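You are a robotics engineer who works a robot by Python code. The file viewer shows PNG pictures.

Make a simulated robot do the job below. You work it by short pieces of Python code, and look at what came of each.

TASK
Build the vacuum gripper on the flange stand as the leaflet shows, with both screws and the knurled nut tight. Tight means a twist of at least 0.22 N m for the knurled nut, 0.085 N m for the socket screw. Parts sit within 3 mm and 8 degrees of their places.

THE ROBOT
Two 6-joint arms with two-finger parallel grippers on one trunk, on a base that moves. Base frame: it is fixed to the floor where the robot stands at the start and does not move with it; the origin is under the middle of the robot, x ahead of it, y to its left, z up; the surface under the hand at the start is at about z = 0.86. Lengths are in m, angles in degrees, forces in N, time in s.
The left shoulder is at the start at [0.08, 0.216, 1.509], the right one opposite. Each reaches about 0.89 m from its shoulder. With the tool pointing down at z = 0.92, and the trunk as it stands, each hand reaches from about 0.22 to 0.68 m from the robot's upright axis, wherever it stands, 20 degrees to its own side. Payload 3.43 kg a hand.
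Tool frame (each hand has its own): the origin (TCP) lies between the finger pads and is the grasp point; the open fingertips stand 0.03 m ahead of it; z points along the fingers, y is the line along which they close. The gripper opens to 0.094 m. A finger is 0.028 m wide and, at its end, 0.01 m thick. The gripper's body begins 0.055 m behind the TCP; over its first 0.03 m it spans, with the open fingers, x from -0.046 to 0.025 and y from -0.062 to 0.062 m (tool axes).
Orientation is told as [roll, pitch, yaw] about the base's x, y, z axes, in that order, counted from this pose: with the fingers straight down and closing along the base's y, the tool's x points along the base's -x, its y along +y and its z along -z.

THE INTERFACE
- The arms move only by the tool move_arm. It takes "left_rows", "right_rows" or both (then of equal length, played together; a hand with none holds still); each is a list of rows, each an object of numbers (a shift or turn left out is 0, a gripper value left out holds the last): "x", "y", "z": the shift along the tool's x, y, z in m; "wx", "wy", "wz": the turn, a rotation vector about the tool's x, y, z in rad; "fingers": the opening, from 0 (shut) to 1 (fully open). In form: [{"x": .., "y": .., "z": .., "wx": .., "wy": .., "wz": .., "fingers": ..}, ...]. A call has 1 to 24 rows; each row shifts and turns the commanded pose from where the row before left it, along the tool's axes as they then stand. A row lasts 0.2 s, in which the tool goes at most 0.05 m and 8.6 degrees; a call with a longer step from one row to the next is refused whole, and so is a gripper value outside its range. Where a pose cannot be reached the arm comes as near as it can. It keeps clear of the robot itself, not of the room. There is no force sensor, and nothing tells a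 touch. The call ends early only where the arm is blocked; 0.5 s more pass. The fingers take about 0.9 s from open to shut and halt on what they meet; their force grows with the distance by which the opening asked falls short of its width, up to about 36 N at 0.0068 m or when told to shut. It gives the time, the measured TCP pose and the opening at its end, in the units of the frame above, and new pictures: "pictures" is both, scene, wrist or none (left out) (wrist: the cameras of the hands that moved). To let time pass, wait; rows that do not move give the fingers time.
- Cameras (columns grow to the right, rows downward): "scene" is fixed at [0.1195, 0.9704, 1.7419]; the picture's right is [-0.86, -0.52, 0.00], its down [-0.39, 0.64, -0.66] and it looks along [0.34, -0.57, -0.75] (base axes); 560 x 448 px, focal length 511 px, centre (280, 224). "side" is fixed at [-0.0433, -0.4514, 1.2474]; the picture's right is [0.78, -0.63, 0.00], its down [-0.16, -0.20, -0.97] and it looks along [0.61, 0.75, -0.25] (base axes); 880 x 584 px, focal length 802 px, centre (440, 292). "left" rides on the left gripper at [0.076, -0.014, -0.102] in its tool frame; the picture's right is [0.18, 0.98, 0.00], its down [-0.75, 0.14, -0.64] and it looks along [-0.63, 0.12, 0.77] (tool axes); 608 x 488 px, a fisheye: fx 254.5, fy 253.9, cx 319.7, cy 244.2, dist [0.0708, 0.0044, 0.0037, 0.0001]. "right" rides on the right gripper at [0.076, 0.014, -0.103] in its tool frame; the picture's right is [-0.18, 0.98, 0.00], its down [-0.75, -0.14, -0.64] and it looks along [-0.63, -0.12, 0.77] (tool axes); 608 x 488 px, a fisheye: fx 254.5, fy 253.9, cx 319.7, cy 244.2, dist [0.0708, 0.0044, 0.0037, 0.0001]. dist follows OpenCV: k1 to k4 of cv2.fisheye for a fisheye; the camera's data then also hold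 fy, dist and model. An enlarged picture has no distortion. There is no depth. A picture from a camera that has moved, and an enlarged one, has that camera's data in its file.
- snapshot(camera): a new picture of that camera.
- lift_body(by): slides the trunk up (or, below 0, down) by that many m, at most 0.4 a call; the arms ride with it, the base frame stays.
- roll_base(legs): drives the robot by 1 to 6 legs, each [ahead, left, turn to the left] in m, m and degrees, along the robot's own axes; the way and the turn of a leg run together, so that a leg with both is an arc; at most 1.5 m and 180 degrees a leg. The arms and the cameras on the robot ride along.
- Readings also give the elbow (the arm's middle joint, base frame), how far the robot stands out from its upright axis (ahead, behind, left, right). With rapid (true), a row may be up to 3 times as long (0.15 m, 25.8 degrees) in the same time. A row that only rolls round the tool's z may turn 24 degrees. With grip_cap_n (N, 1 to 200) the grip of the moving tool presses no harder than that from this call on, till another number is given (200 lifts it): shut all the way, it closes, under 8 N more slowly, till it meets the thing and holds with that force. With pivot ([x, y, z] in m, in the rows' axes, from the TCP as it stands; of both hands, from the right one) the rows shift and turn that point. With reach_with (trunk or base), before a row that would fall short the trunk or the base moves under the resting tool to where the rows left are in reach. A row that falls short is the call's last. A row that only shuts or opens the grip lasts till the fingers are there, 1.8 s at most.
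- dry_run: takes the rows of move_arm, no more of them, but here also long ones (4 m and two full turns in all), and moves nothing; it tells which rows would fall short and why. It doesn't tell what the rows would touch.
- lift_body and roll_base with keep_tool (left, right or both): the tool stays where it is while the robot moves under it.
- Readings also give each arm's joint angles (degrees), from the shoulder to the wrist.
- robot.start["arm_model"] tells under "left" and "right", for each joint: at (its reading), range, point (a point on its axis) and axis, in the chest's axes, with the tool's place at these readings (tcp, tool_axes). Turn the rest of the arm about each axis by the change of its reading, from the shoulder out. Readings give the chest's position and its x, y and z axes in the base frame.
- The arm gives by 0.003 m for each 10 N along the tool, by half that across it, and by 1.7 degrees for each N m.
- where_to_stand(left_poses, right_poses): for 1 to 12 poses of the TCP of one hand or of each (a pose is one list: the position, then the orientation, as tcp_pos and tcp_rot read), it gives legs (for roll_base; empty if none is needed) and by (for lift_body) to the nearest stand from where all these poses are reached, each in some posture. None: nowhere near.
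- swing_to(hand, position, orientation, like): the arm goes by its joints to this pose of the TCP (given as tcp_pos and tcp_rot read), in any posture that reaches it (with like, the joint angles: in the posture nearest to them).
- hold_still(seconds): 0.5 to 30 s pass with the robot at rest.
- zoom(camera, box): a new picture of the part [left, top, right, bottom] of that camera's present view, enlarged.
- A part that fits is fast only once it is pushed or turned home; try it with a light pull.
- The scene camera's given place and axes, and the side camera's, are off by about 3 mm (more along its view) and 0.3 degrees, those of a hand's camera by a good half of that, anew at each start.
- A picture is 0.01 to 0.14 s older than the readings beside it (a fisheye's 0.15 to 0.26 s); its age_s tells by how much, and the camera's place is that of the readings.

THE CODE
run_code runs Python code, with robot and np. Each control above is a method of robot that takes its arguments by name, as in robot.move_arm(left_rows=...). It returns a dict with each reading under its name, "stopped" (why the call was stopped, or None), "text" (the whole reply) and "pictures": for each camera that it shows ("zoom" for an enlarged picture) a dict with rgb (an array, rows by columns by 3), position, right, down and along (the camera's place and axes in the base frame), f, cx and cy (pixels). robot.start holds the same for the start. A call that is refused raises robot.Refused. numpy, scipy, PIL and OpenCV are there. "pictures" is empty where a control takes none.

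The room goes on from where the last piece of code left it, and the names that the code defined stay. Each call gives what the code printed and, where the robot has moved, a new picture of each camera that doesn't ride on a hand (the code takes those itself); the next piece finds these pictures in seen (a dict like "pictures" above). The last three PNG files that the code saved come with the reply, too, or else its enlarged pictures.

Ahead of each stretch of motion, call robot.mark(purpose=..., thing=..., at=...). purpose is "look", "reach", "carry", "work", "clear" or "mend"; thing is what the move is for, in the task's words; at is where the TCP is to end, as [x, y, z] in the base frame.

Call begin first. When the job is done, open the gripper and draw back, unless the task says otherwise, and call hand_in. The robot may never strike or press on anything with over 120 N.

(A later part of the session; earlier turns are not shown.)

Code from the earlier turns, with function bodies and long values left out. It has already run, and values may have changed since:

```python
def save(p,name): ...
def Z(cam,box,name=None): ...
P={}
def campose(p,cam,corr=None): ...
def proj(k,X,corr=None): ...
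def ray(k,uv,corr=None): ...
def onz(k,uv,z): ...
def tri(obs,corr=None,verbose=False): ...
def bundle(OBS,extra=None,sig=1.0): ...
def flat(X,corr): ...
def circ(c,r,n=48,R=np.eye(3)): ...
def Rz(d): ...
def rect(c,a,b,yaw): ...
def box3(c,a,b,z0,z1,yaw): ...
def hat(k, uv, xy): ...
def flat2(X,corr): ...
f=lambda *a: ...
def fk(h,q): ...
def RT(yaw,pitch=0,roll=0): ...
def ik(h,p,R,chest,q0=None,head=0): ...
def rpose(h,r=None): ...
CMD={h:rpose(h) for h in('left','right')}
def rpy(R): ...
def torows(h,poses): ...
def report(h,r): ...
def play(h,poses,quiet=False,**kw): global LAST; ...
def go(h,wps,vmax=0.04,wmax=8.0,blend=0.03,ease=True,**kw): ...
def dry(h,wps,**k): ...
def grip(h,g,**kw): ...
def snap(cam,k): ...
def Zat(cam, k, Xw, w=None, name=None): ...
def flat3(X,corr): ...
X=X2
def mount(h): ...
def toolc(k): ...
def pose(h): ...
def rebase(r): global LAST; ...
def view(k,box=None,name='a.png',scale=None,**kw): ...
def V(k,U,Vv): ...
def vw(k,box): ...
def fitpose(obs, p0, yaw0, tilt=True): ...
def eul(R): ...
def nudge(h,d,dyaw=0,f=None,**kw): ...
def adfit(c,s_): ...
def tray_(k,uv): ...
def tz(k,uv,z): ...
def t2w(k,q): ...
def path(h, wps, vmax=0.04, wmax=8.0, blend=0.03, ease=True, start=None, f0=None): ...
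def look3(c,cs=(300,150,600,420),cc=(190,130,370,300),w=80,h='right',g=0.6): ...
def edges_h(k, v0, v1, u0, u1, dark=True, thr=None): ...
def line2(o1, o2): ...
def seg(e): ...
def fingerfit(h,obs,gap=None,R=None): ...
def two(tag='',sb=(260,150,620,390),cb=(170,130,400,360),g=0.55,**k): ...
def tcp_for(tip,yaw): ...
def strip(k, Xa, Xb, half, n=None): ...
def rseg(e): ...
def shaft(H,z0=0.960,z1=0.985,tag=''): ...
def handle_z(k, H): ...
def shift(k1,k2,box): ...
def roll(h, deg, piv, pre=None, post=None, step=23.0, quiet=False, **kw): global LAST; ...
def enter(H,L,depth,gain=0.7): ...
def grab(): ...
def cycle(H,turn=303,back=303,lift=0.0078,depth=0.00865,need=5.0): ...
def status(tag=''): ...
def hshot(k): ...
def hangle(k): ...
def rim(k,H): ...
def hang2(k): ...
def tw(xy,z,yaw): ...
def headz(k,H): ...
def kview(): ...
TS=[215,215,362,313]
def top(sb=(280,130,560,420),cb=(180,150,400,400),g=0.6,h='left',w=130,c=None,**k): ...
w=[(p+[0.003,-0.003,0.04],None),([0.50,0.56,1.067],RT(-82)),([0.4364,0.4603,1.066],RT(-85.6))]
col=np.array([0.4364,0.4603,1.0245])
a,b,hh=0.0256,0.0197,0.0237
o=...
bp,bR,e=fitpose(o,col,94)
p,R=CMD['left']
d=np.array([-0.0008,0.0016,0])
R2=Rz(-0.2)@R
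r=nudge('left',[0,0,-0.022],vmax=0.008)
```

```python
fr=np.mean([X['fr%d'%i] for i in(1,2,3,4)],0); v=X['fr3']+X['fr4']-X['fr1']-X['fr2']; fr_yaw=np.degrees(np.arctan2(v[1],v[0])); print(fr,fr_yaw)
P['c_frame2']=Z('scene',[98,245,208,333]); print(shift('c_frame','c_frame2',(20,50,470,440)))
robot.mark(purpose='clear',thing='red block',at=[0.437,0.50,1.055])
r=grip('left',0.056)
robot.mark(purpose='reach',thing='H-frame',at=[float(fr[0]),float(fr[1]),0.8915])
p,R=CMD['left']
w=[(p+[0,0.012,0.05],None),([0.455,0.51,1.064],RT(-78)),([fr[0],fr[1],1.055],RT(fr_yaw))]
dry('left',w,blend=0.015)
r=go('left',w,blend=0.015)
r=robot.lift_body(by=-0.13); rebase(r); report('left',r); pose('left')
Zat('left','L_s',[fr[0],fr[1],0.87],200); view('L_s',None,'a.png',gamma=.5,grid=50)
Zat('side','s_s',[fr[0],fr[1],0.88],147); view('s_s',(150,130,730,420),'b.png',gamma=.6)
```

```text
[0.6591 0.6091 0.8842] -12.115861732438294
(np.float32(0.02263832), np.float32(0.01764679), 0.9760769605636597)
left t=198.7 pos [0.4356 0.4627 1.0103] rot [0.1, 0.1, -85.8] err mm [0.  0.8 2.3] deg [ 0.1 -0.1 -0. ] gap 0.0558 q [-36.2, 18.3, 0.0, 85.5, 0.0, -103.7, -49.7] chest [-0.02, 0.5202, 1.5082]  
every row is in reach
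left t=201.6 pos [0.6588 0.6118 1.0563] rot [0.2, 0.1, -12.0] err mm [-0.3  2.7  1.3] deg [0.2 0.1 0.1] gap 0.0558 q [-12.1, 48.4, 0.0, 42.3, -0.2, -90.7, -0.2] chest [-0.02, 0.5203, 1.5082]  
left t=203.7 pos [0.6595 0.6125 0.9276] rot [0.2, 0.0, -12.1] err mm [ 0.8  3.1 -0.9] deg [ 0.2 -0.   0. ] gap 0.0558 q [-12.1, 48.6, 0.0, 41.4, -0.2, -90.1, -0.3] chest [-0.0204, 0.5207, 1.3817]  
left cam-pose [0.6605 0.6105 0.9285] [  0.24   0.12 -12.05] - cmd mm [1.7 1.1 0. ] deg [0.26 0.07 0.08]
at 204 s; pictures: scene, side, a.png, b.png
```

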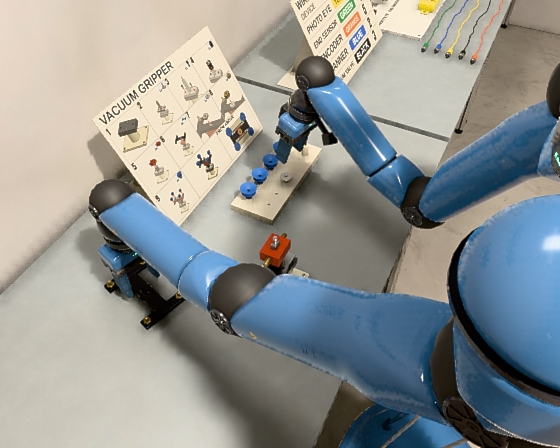

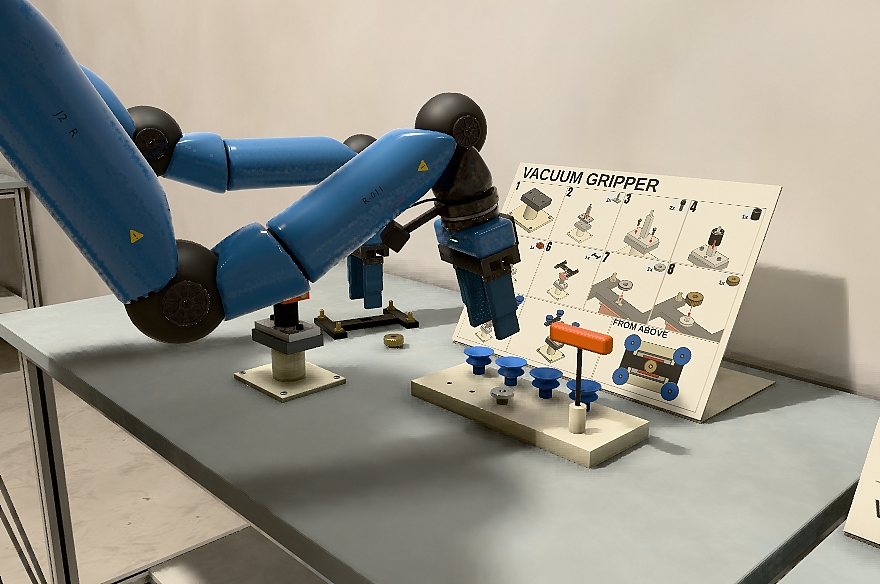

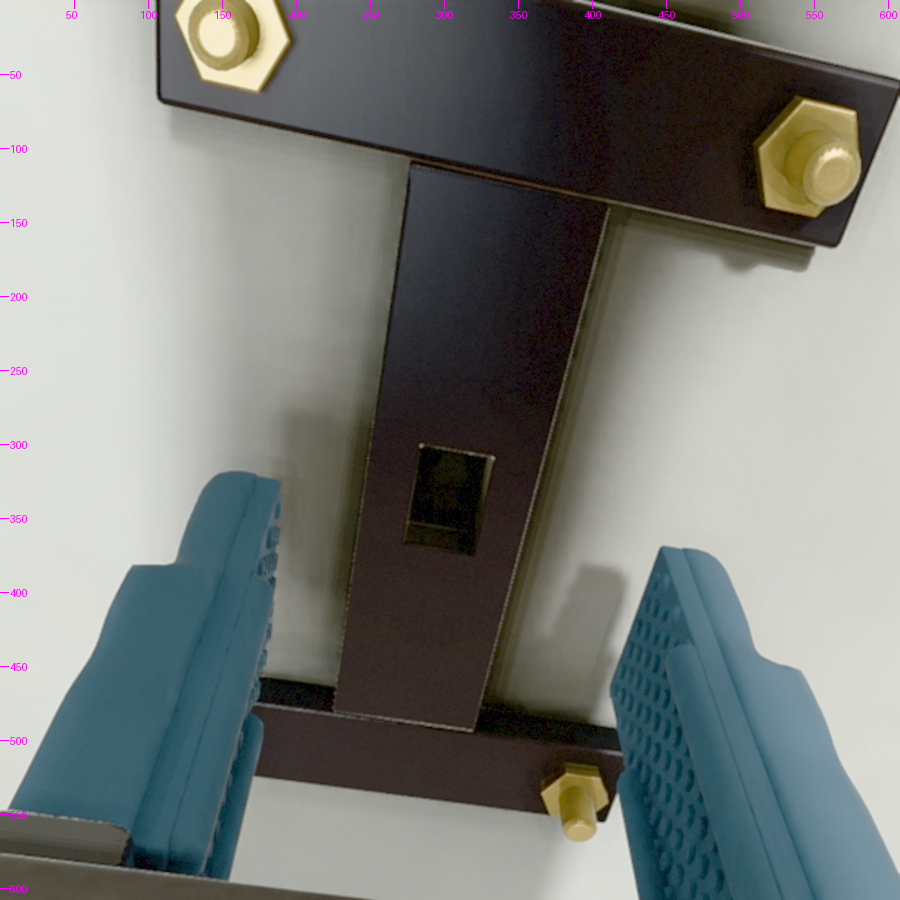

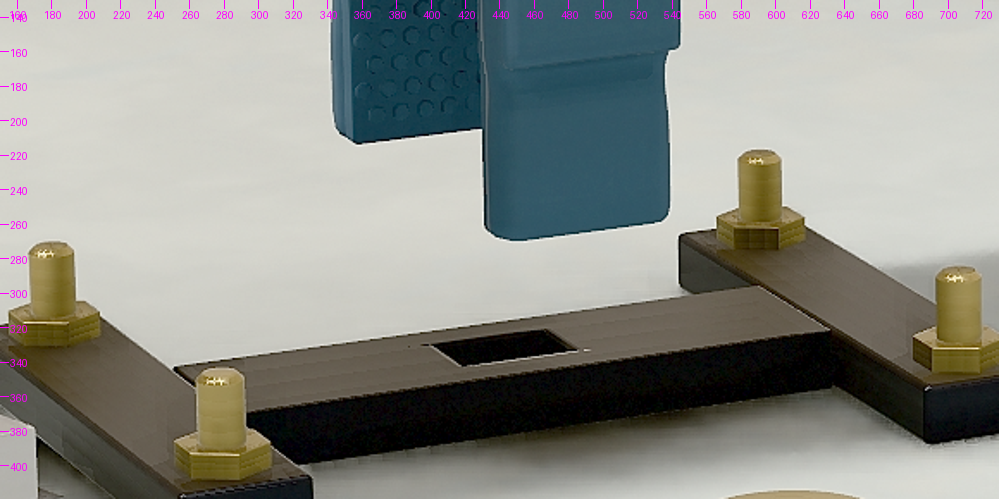

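```python
p,R=toolc('L_s'); zt=0.928-0.8695
hs=np.array([tz('L_s',uv,zt) for uv in [(283,300),(334,308),(321,375),(272,367)]]); print(hs,hs.mean(0))
bs=np.array([tz('L_s',uv,zt) for uv in [(277,109),(411,138),(320,493),(225,480)]]); print(bs,bs.mean(0))
print('fingertip z',hat('s_s',V('s_s',357,144),t2w('L_s',[.0137,.029,.03])))
q=hs.mean(0)-[-0.0006,-0.0005,0]; d=R@np.array([q[0],q[1],0]); print(d)
assert np.linalg.norm(d)<0.005
p,R=CMD['left']
r=go('left',[(p+[d[0],d[1],-0.015],None,0.042),(p+[d[0],d[1],-0.0355],None)],vmax=0.012,blend=0.004)
Zat('side','s_s',[fr[0],fr[1],0.88],147); view('s_s',(300,200,620,420),'b.png',gamma=.5)
Zat('left','L_s',[fr[0],fr[1],0.87],170); view('L_s',None,'a.png',gamma=.5,grid=50)
```

```text
[[ 0.0098 -0.0092  0.0585]
 [ 0.01    0.0039  0.0585]
 [-0.0093  0.0045  0.0585]
 [-0.0094 -0.0091  0.0585]] [ 0.0003 -0.0025  0.0585]
[[ 0.0509 -0.0172  0.0585]
 [ 0.0509  0.0123  0.0585]
 [-0.0502  0.0124  0.0585]
 [-0.0505 -0.0175  0.0585]] [ 0.0003 -0.0025  0.0585]
fingertip z (np.float64(0.8975560504050017), np.float64(8.002210759741688e-05))
[-0.0013 -0.0018 -0.    ]
left t=205.1 pos [0.6579 0.6098 0.8924] rot [0.2, 0.0, -12.1] err mm [ 0.4  2.1 -0.6] deg [ 0.2 -0.   0. ] gap 0.042 q [-12.3, 50.4, 0.0, 32.1, -0.2, -82.4, -0.1] chest [-0.0192, 0.5205, 1.3779]
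at 205 s; pictures: scene, side, b.png, a.png
```

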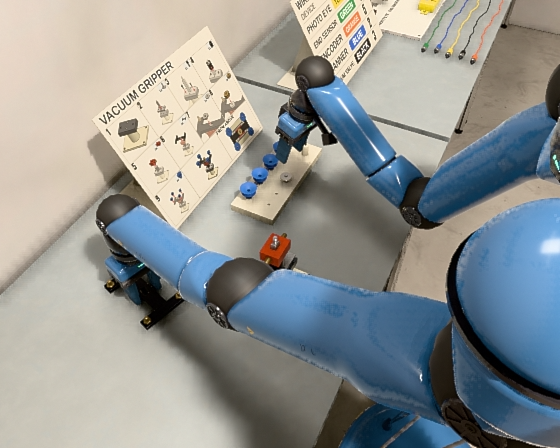

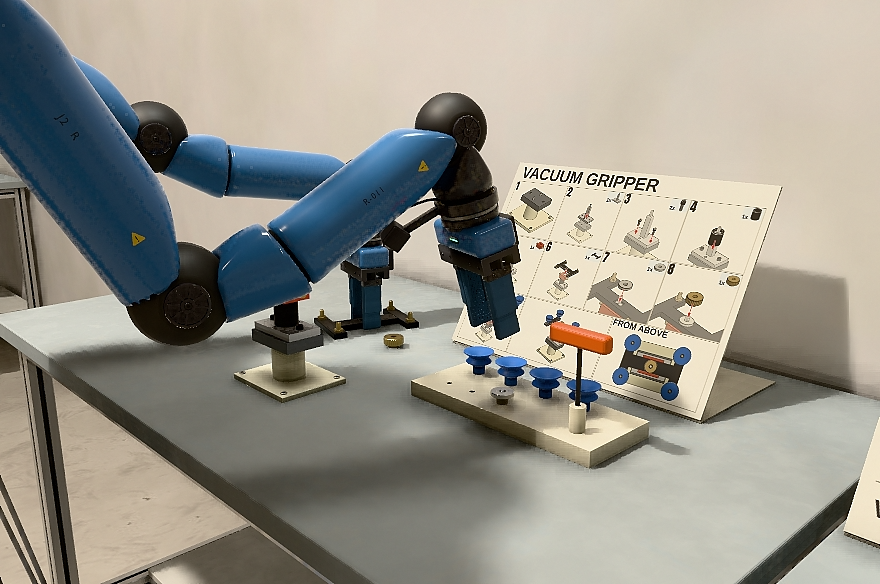

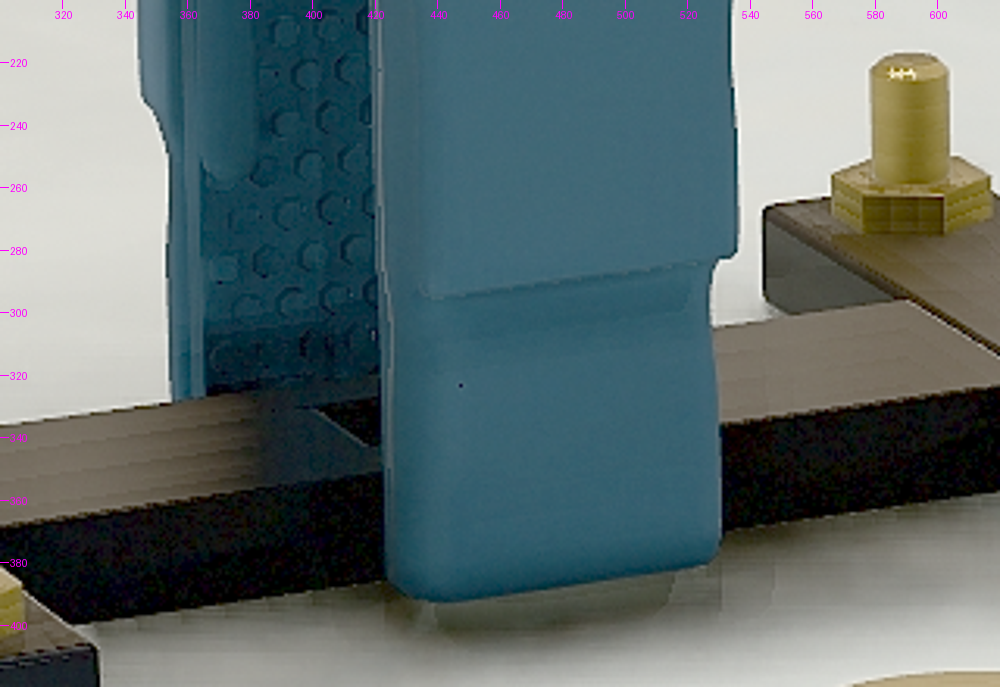

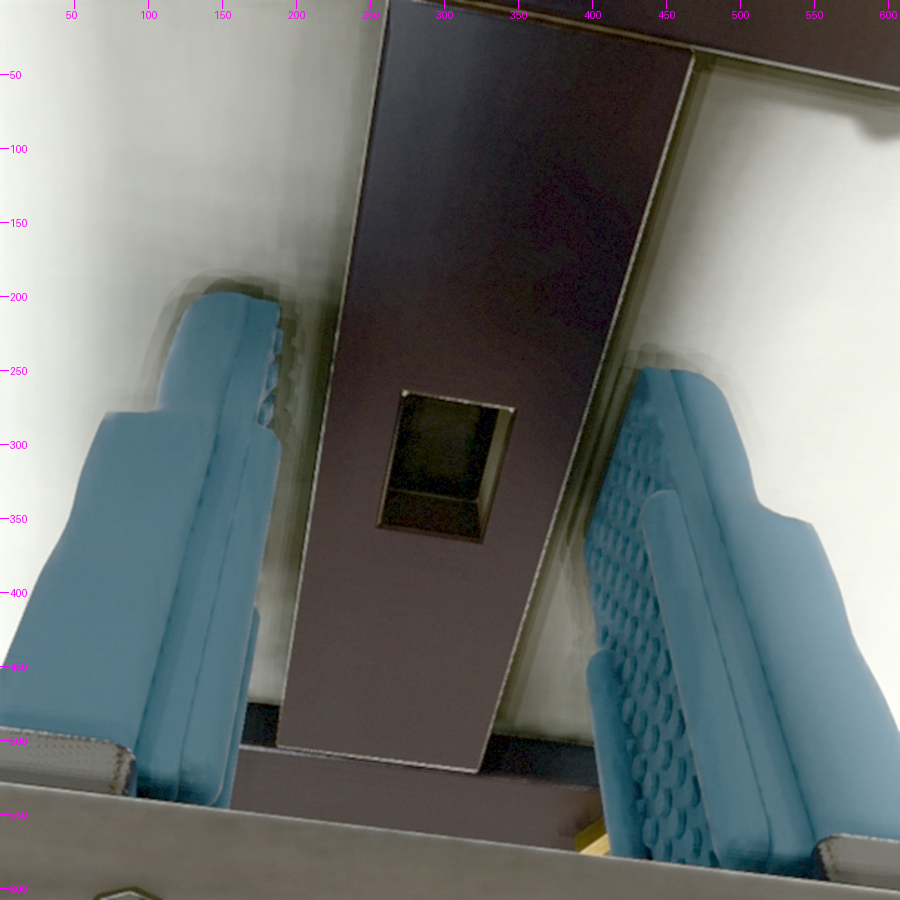

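```python
r=nudge('left',[0,0,-0.001],f=0.036,ease=False,quiet=True)
r=grip('left',0.0)
robot.mark(purpose='carry',thing='H-frame',at=[0.4364,0.4603,1.032])
r=robot.lift_body(by=0.13); rebase(r); report('left',r)
w=[([0.57,0.55,1.066],RT(-45)),([0.4360,0.4595,1.064],RT(-85.6))]
r=go('left',w); pose('left')
top(sb=(0,100,880,450),cb=(60,30,500,448),w=200,g=.6)
```

```text
left t=207.1 pos [0.659  0.6103 0.8903] rot [0.2, 0.0, -12.1] err mm [ 1.5  2.6 -1.7] deg [ 0.2 -0.   0. ] gap 0.03 q [-12.2, 50.4, 0.0, 31.6, -0.2, -82.0, -0.2] chest [-0.0192, 0.5205, 1.3779]  
left t=209.3 pos [0.659  0.6103 1.0197] rot [0.2, 0.0, -12.1] err mm [ 1.1  2.5 -1.6] deg [ 0.2 -0.   0. ] gap 0.03 q [-12.3, 50.5, 0.0, 31.5, -0.2, -82.0, -0.1] chest [-0.0188, 0.5206, 1.5072]  
left t=211.9 pos [0.4351 0.4618 1.0629] rot [0.0, 0.1, -85.5] err mm [-0.9  2.3 -1.1] deg [0.1 0.  0.1] gap 0.03 q [-36.3, 20.0, 0.0, 92.7, -0.1, -112.8, -49.5] chest [-0.0192, 0.5204, 1.5072]  
left cam-pose [0.435  0.4623 1.0646] [ -0.07   0.08 -85.61] - cmd mm [-1.   2.8  0.6] deg [ 0.07  0.08 -0.01]
at 212 s; pictures: scene, side, a.png, b.png, c.png
```

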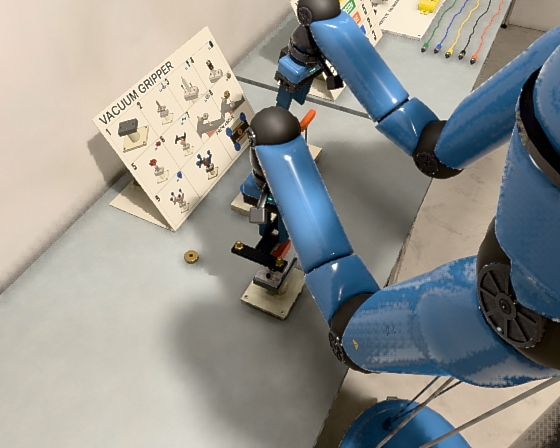

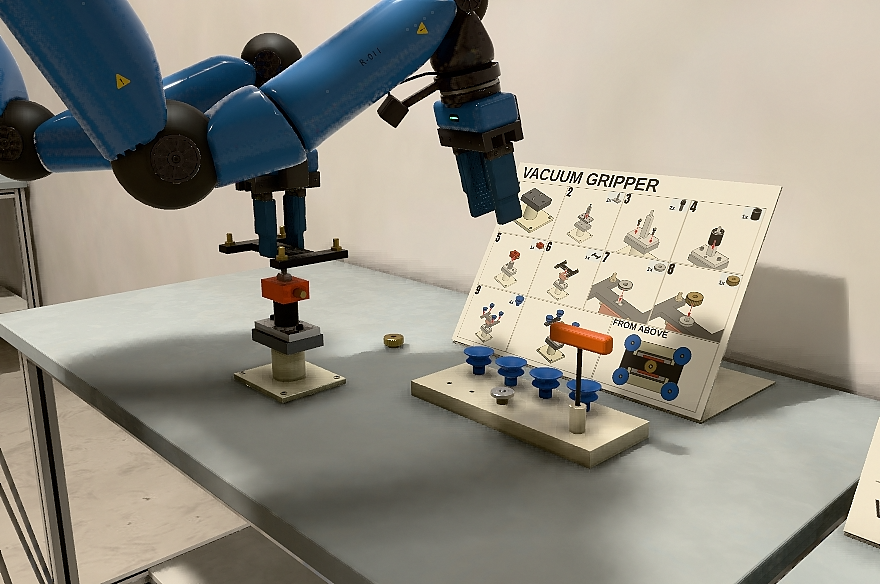

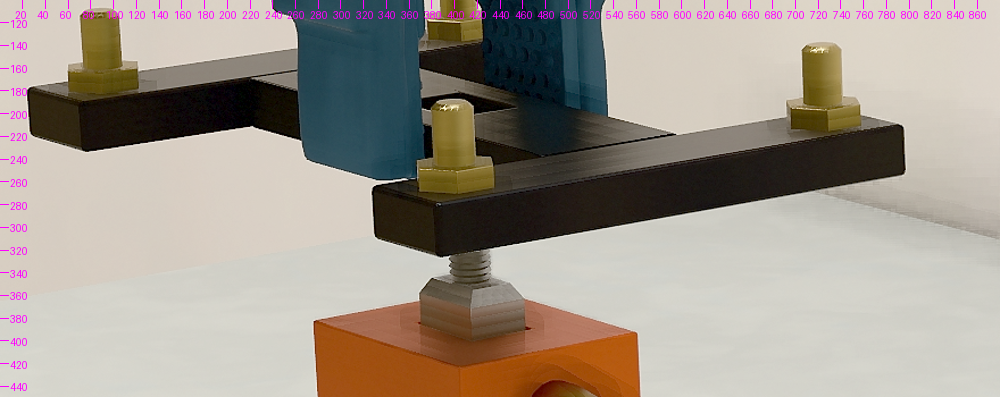

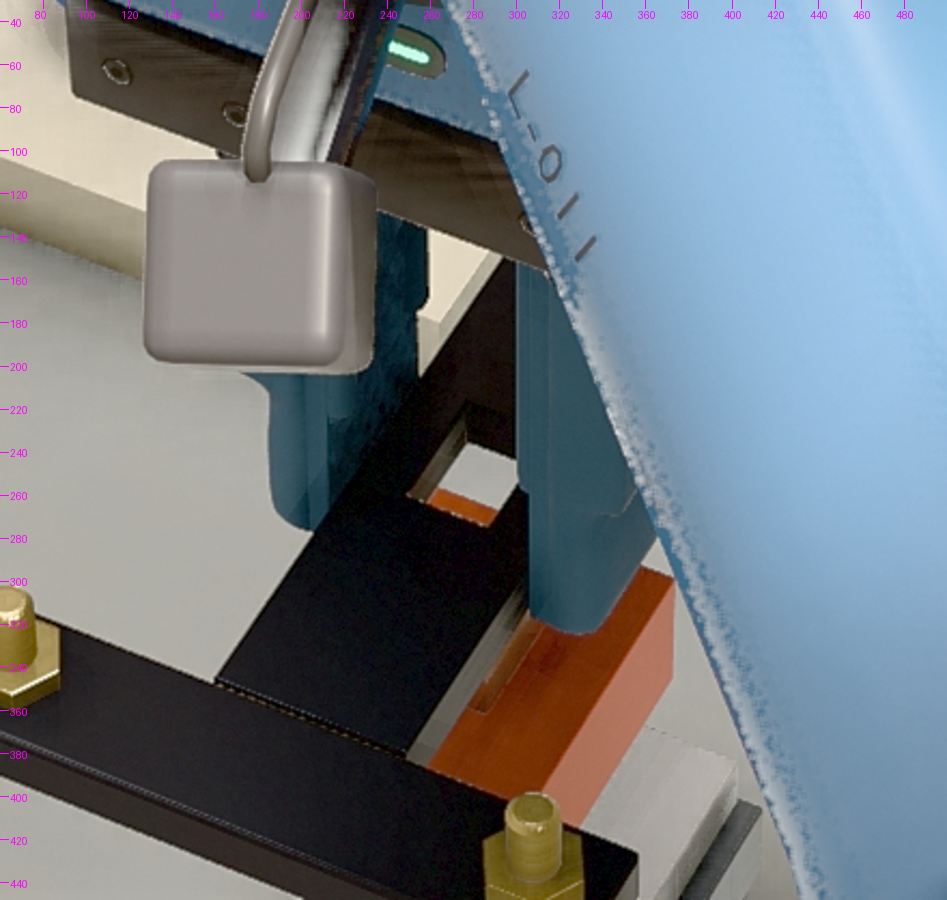

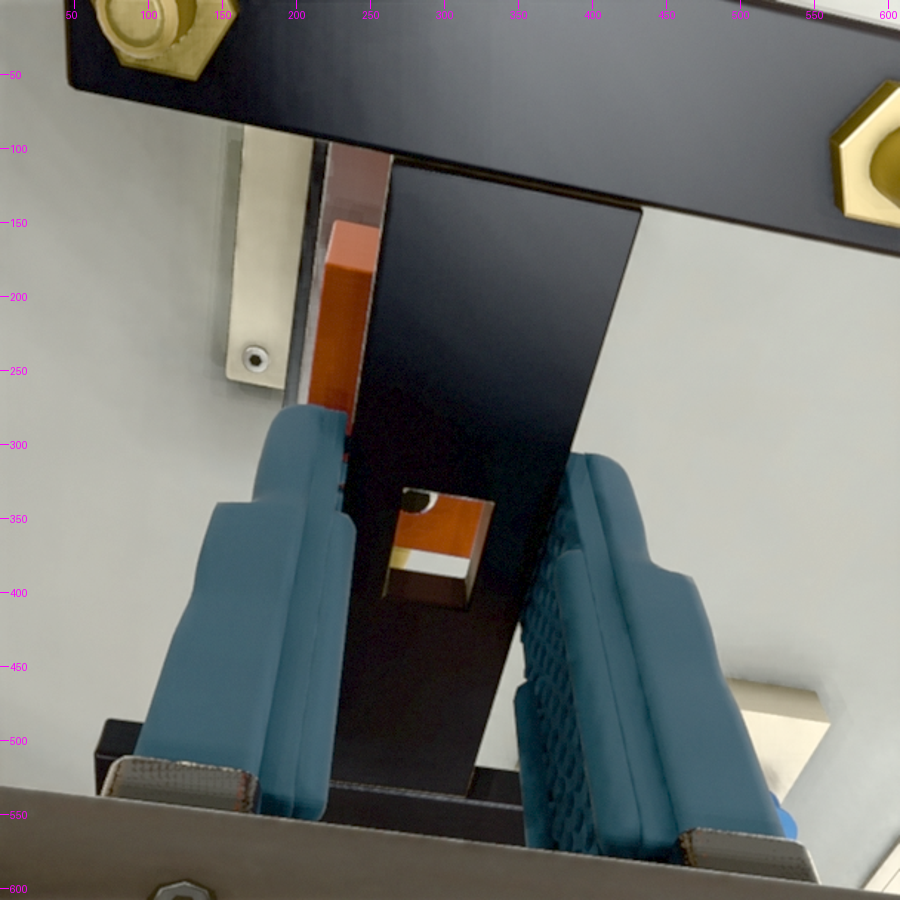

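```python
A_,B_=0.0619,0.0397
o=[('s_t',(A_,B_,.025),V('s_t',100,13)),('s_t',(-A_,B_,.025),V('s_t',452,104)),('s_t',(-A_,-B_,.025),V('s_t',820,47)),
('s_t',(-.073,.05,0),V('s_t',441,258)),('s_t',(-.073,-.05,0),V('s_t',905,174)),('s_t',(.051,.05,0),V('s_t',86,152)),
('c_t',(A_,B_,.025),V('c_t',533,809)),('c_t',(A_,-B_,.025),V('c_t',9,601)),('c_t',(.0505,-.015,.01),V('c_t',215,680)),('c_t',(.0505,.015,.01),V('c_t',407,755)),('c_t',(.0098,-.0068,.01),V('c_t',406,494)),('c_t',(.0098,.0068,.01),V('c_t',489,528))]
bp,bR,e=fitpose(o,col,94); print((bp-col)*1000,eul(bR),e)
```

```text
[-0.7035  0.2665  8.2284] [ 0.19  0.06 94.38] [-0.5 -1.7 -0.4 -1.9 -1.3 -2.1  1.6  1.2 -1.7  2.9  1.8  2.1 -0.1  0.5  0.2  0.7 -0.4 -1.6  0.6 -0.7 -1.1  0.4  0.5 -0.1]
at 212 s; pictures: none, as the robot has not moved
```

```python
p,R=CMD['left']; d=np.array([0.0007,-0.0003,0])
r=go('left',[(p+d+[0,0,-0.008],None),(p+d+[0,0,-0.0345],None)],vmax=0.0055,blend=0.002)
top(sb=(0,220,880,570),cb=(60,100,500,448),w=200,g=.6)
```

```text
left t=213.7 pos [0.4367 0.4607 1.0302] rot [0.0, 0.1, -85.4] err mm [0.  1.5 0.7] deg [0.1 0.  0.2] gap 0.03 q [-36.4, 18.9, 0.0, 88.3, -0.1, -107.2, -49.3] chest [-0.0191, 0.5209, 1.5073]
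at 214 s; pictures: scene, side, a.png, b.png, c.png
```

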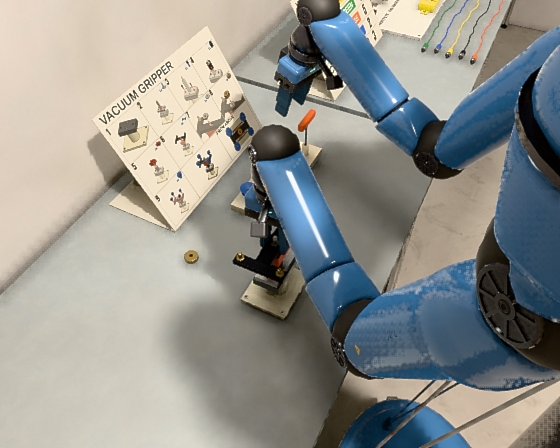

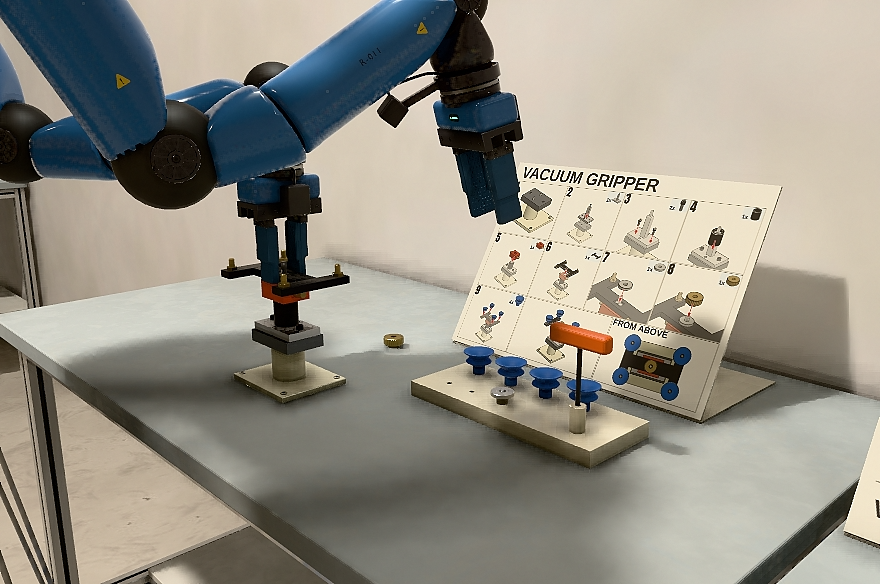

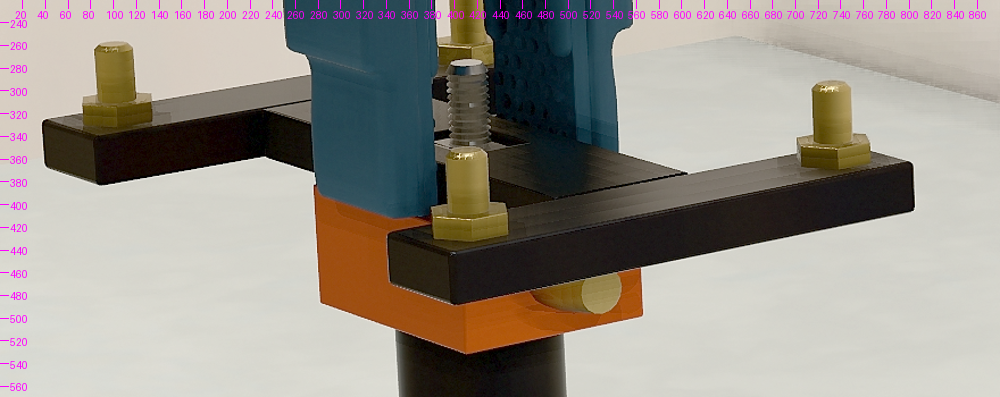

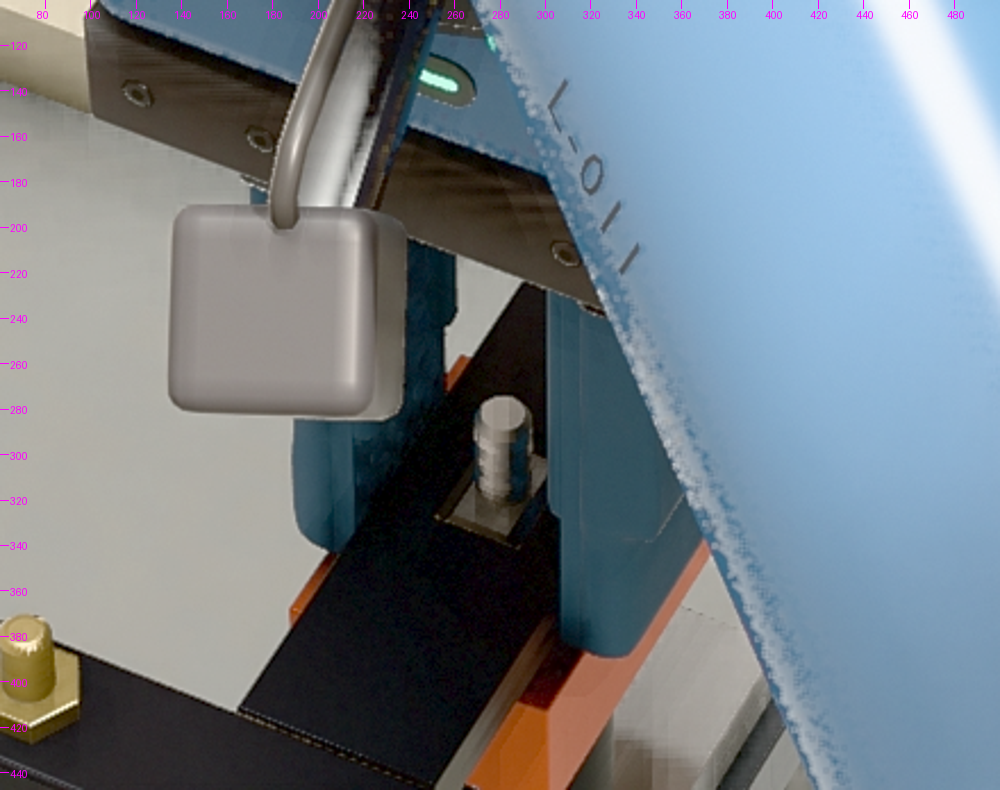

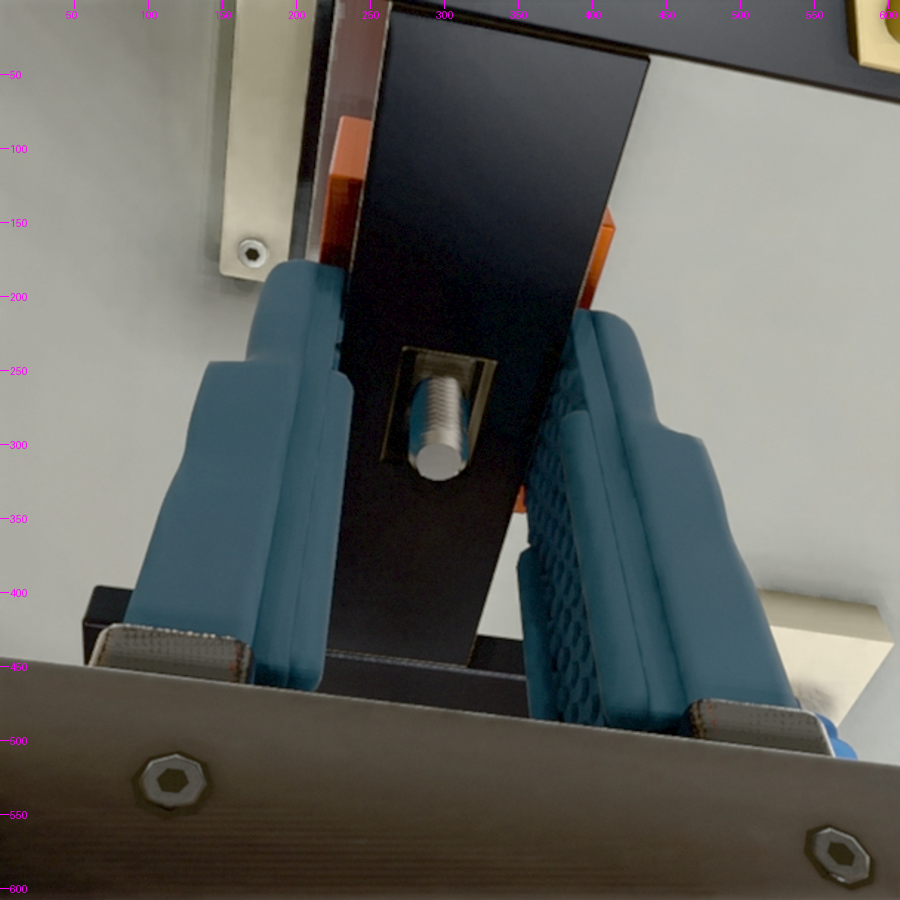

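```python
robot.mark(purpose='clear',thing='H-frame',at=[0.56,0.64,1.06])
r=grip('left',0.048)
p,R=CMD['left']
r=go('left',[(p+[0,0,0.04],None),([0.49,0.54,1.07],RT(-65)),([0.55,0.66,1.06],RT(-25))],blend=0.01)
# right hand: take its pose afresh from the readings
pr,Rr=rpose('right'); pc,Rc=pose('right'); CMD['right']=((pr+pc)/2+[0.002,0,0.002],CMD['right'][1]); print(CMD['right'][0],rpy(CMD['right'][1]))
Zat('side','s_ws',X['wpin'],147); Zat('scene','c_ws',X['wpin'],94)
view('s_ws',(350,240,530,400),'a.png',grid=10); view('c_ws',(230,180,330,280),'b.png',grid=10)
P['s_t']=Z('side',TS); P['c_t']=Z('scene',[220,205,314,280]); view('c_t',None,'c.png',gamma=.6,grid=50)
```

```text
left t=214.5 pos [0.436  0.4609 1.0298] rot [0.1, 0.1, -85.5] err mm [-0.7  1.7  0.3] deg [ 0.1 -0.1  0.1] gap 0.0477 q [-36.5, 18.8, 0.0, 88.3, -0.1, -107.1, -49.2] chest [-0.0203, 0.5199, 1.5091]  
left t=217.1 pos [0.5503 0.6641 1.0603] rot [0.2, -0.3, -25.2] err mm [0.3 4.1 0.3] deg [ 0.1 -0.4 -0.2] gap 0.0477 q [-8.7, 24.6, 0.0, 84.9, 0.0, -109.3, -16.8] chest [-0.0203, 0.5201, 1.5091]  
right cam-pose [0.5547 0.1956 1.1323] [  0.42 -14.6  -10.23] - cmd mm [-1.8  3.3 -5.6] deg [ 0.47  0.33 -0.19]
[0.5563 0.1956 1.1341] [ -0.    -15.     -9.937]
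at 217 s; pictures: scene, side, a.png, b.png, c.png
```

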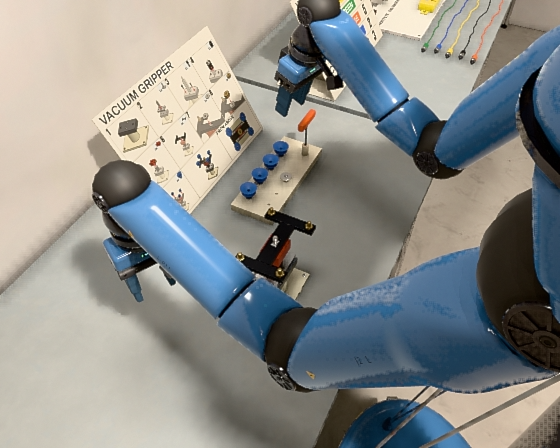

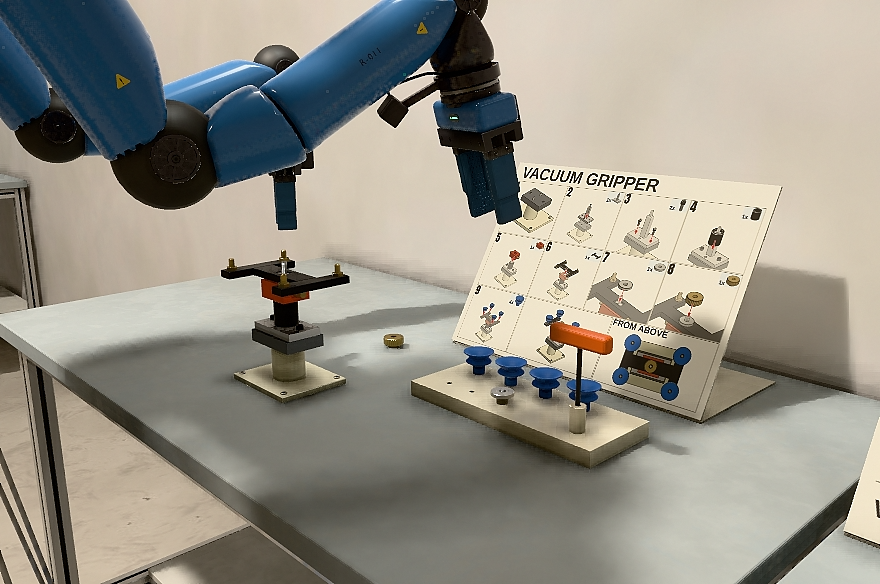

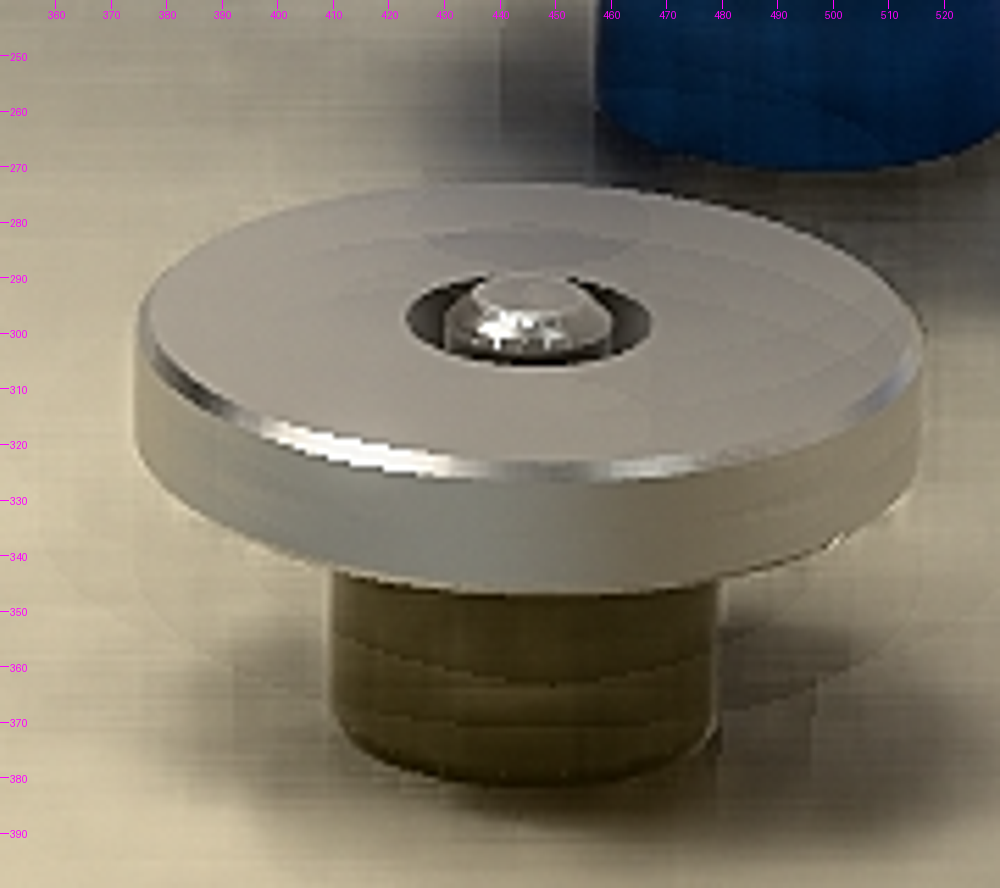

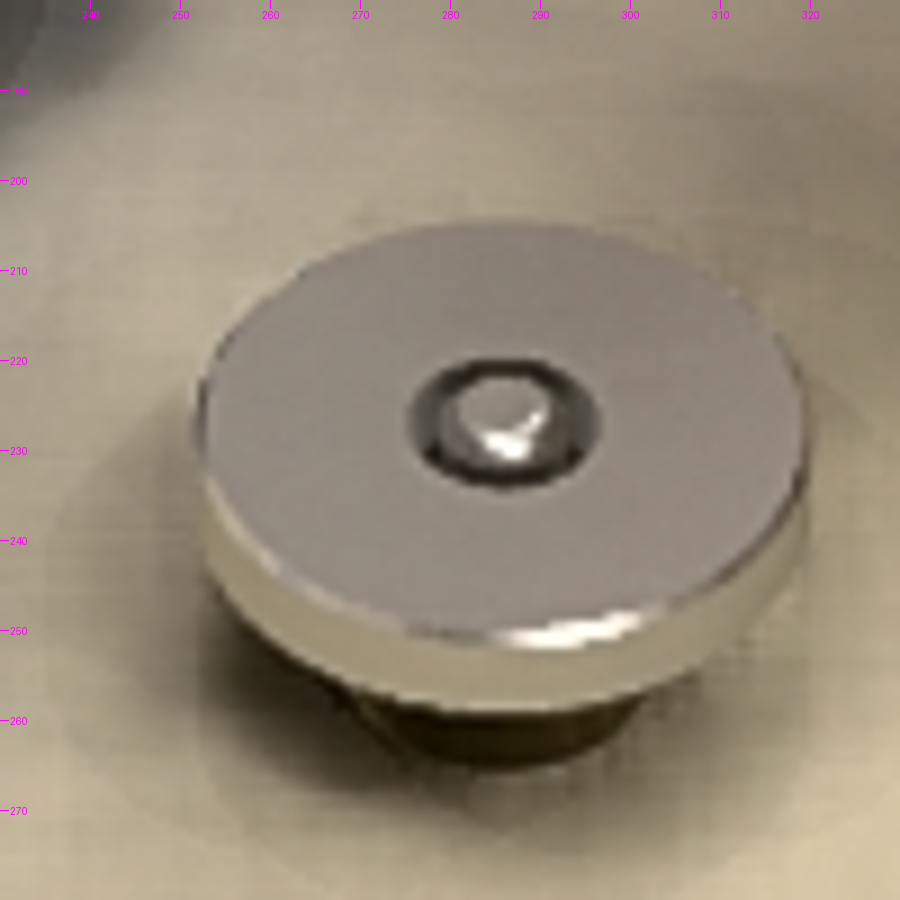

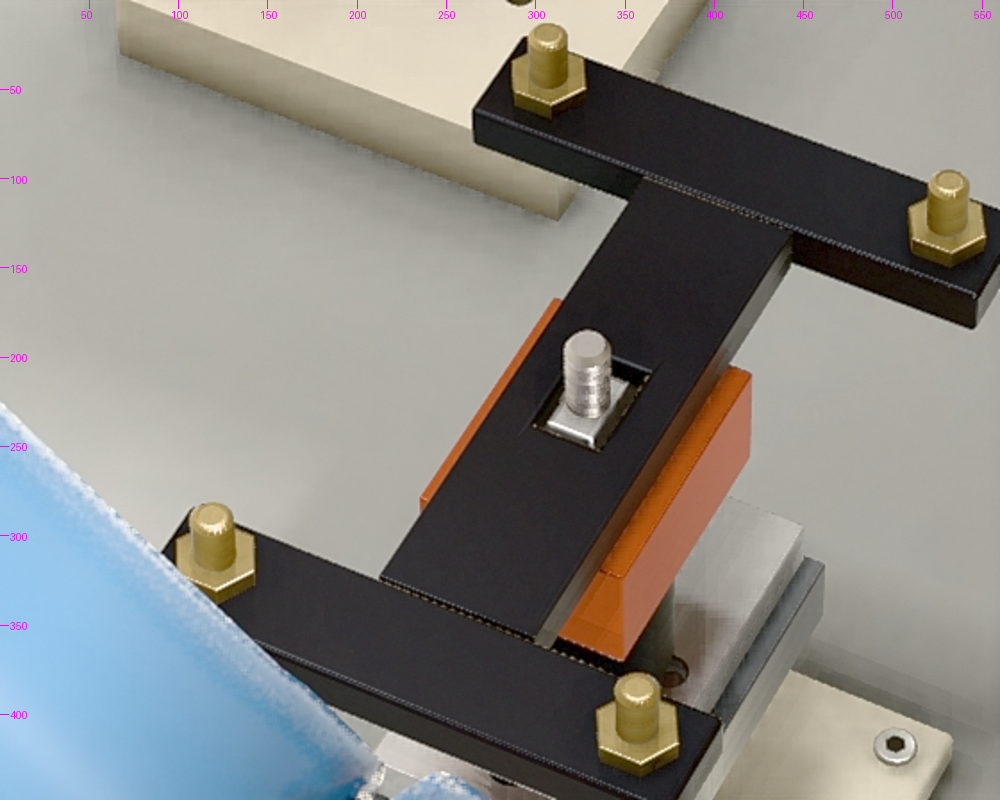

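```python
ws=tri({'s_ws':(445.3,297.5),'c_ws':(285.8,227)},verbose=True)
Rw=RT(-12,-5)
def tip2tcp(t,R): return np.array(t,float)-R[:,2]*0.03
robot.mark(purpose='reach',thing='washer',at=[float(v) for v in tip2tcp(ws-[0,0,.006],Rw)])
w=[(tip2tcp(ws+[0.002,0,0.06],Rw),Rw,0.04),(tip2tcp(ws+[0.002,0,0.012],Rw),None)]
dry('right',w)
r=go('right',w); pose('right')
Zat('right','R_s',ws,120); view('R_s',None,'a.png',grid=50)
Zat('side','s_s',ws+[0,0,.01],147); view('s_s',(250,130,620,420),'b.png',gamma=.6)
Zat('scene','c_s',ws+[0,0,.01],94); view('c_s',(180,120,400,320),'c.png',gamma=.6)
```

```text
[0.5717 0.1896 0.8948] {'s_ws': [0.1, -0.1], 'c_ws': [0.2, 0.3]}
every row is in reach
right t=218.8 pos [0.57   0.1923 0.9341] rot [0.3, -4.7, -12.3] err mm [-1.2  2.2 -2.6] deg [ 0.4  0.2 -0.3] gap 0.0398 q [12.9, 25.6, 0.0, 60.4, 0.4, -81.4, -0.4] chest [-0.0201, 0.5202, 1.5091]  
right cam-pose [0.5696 0.1916 0.9332] [  0.41  -4.54 -12.33] - cmd mm [-1.6  1.5 -3.5] deg [ 0.49  0.36 -0.3 ]
at 219 s; pictures: scene, side, a.png, b.png, c.png
```

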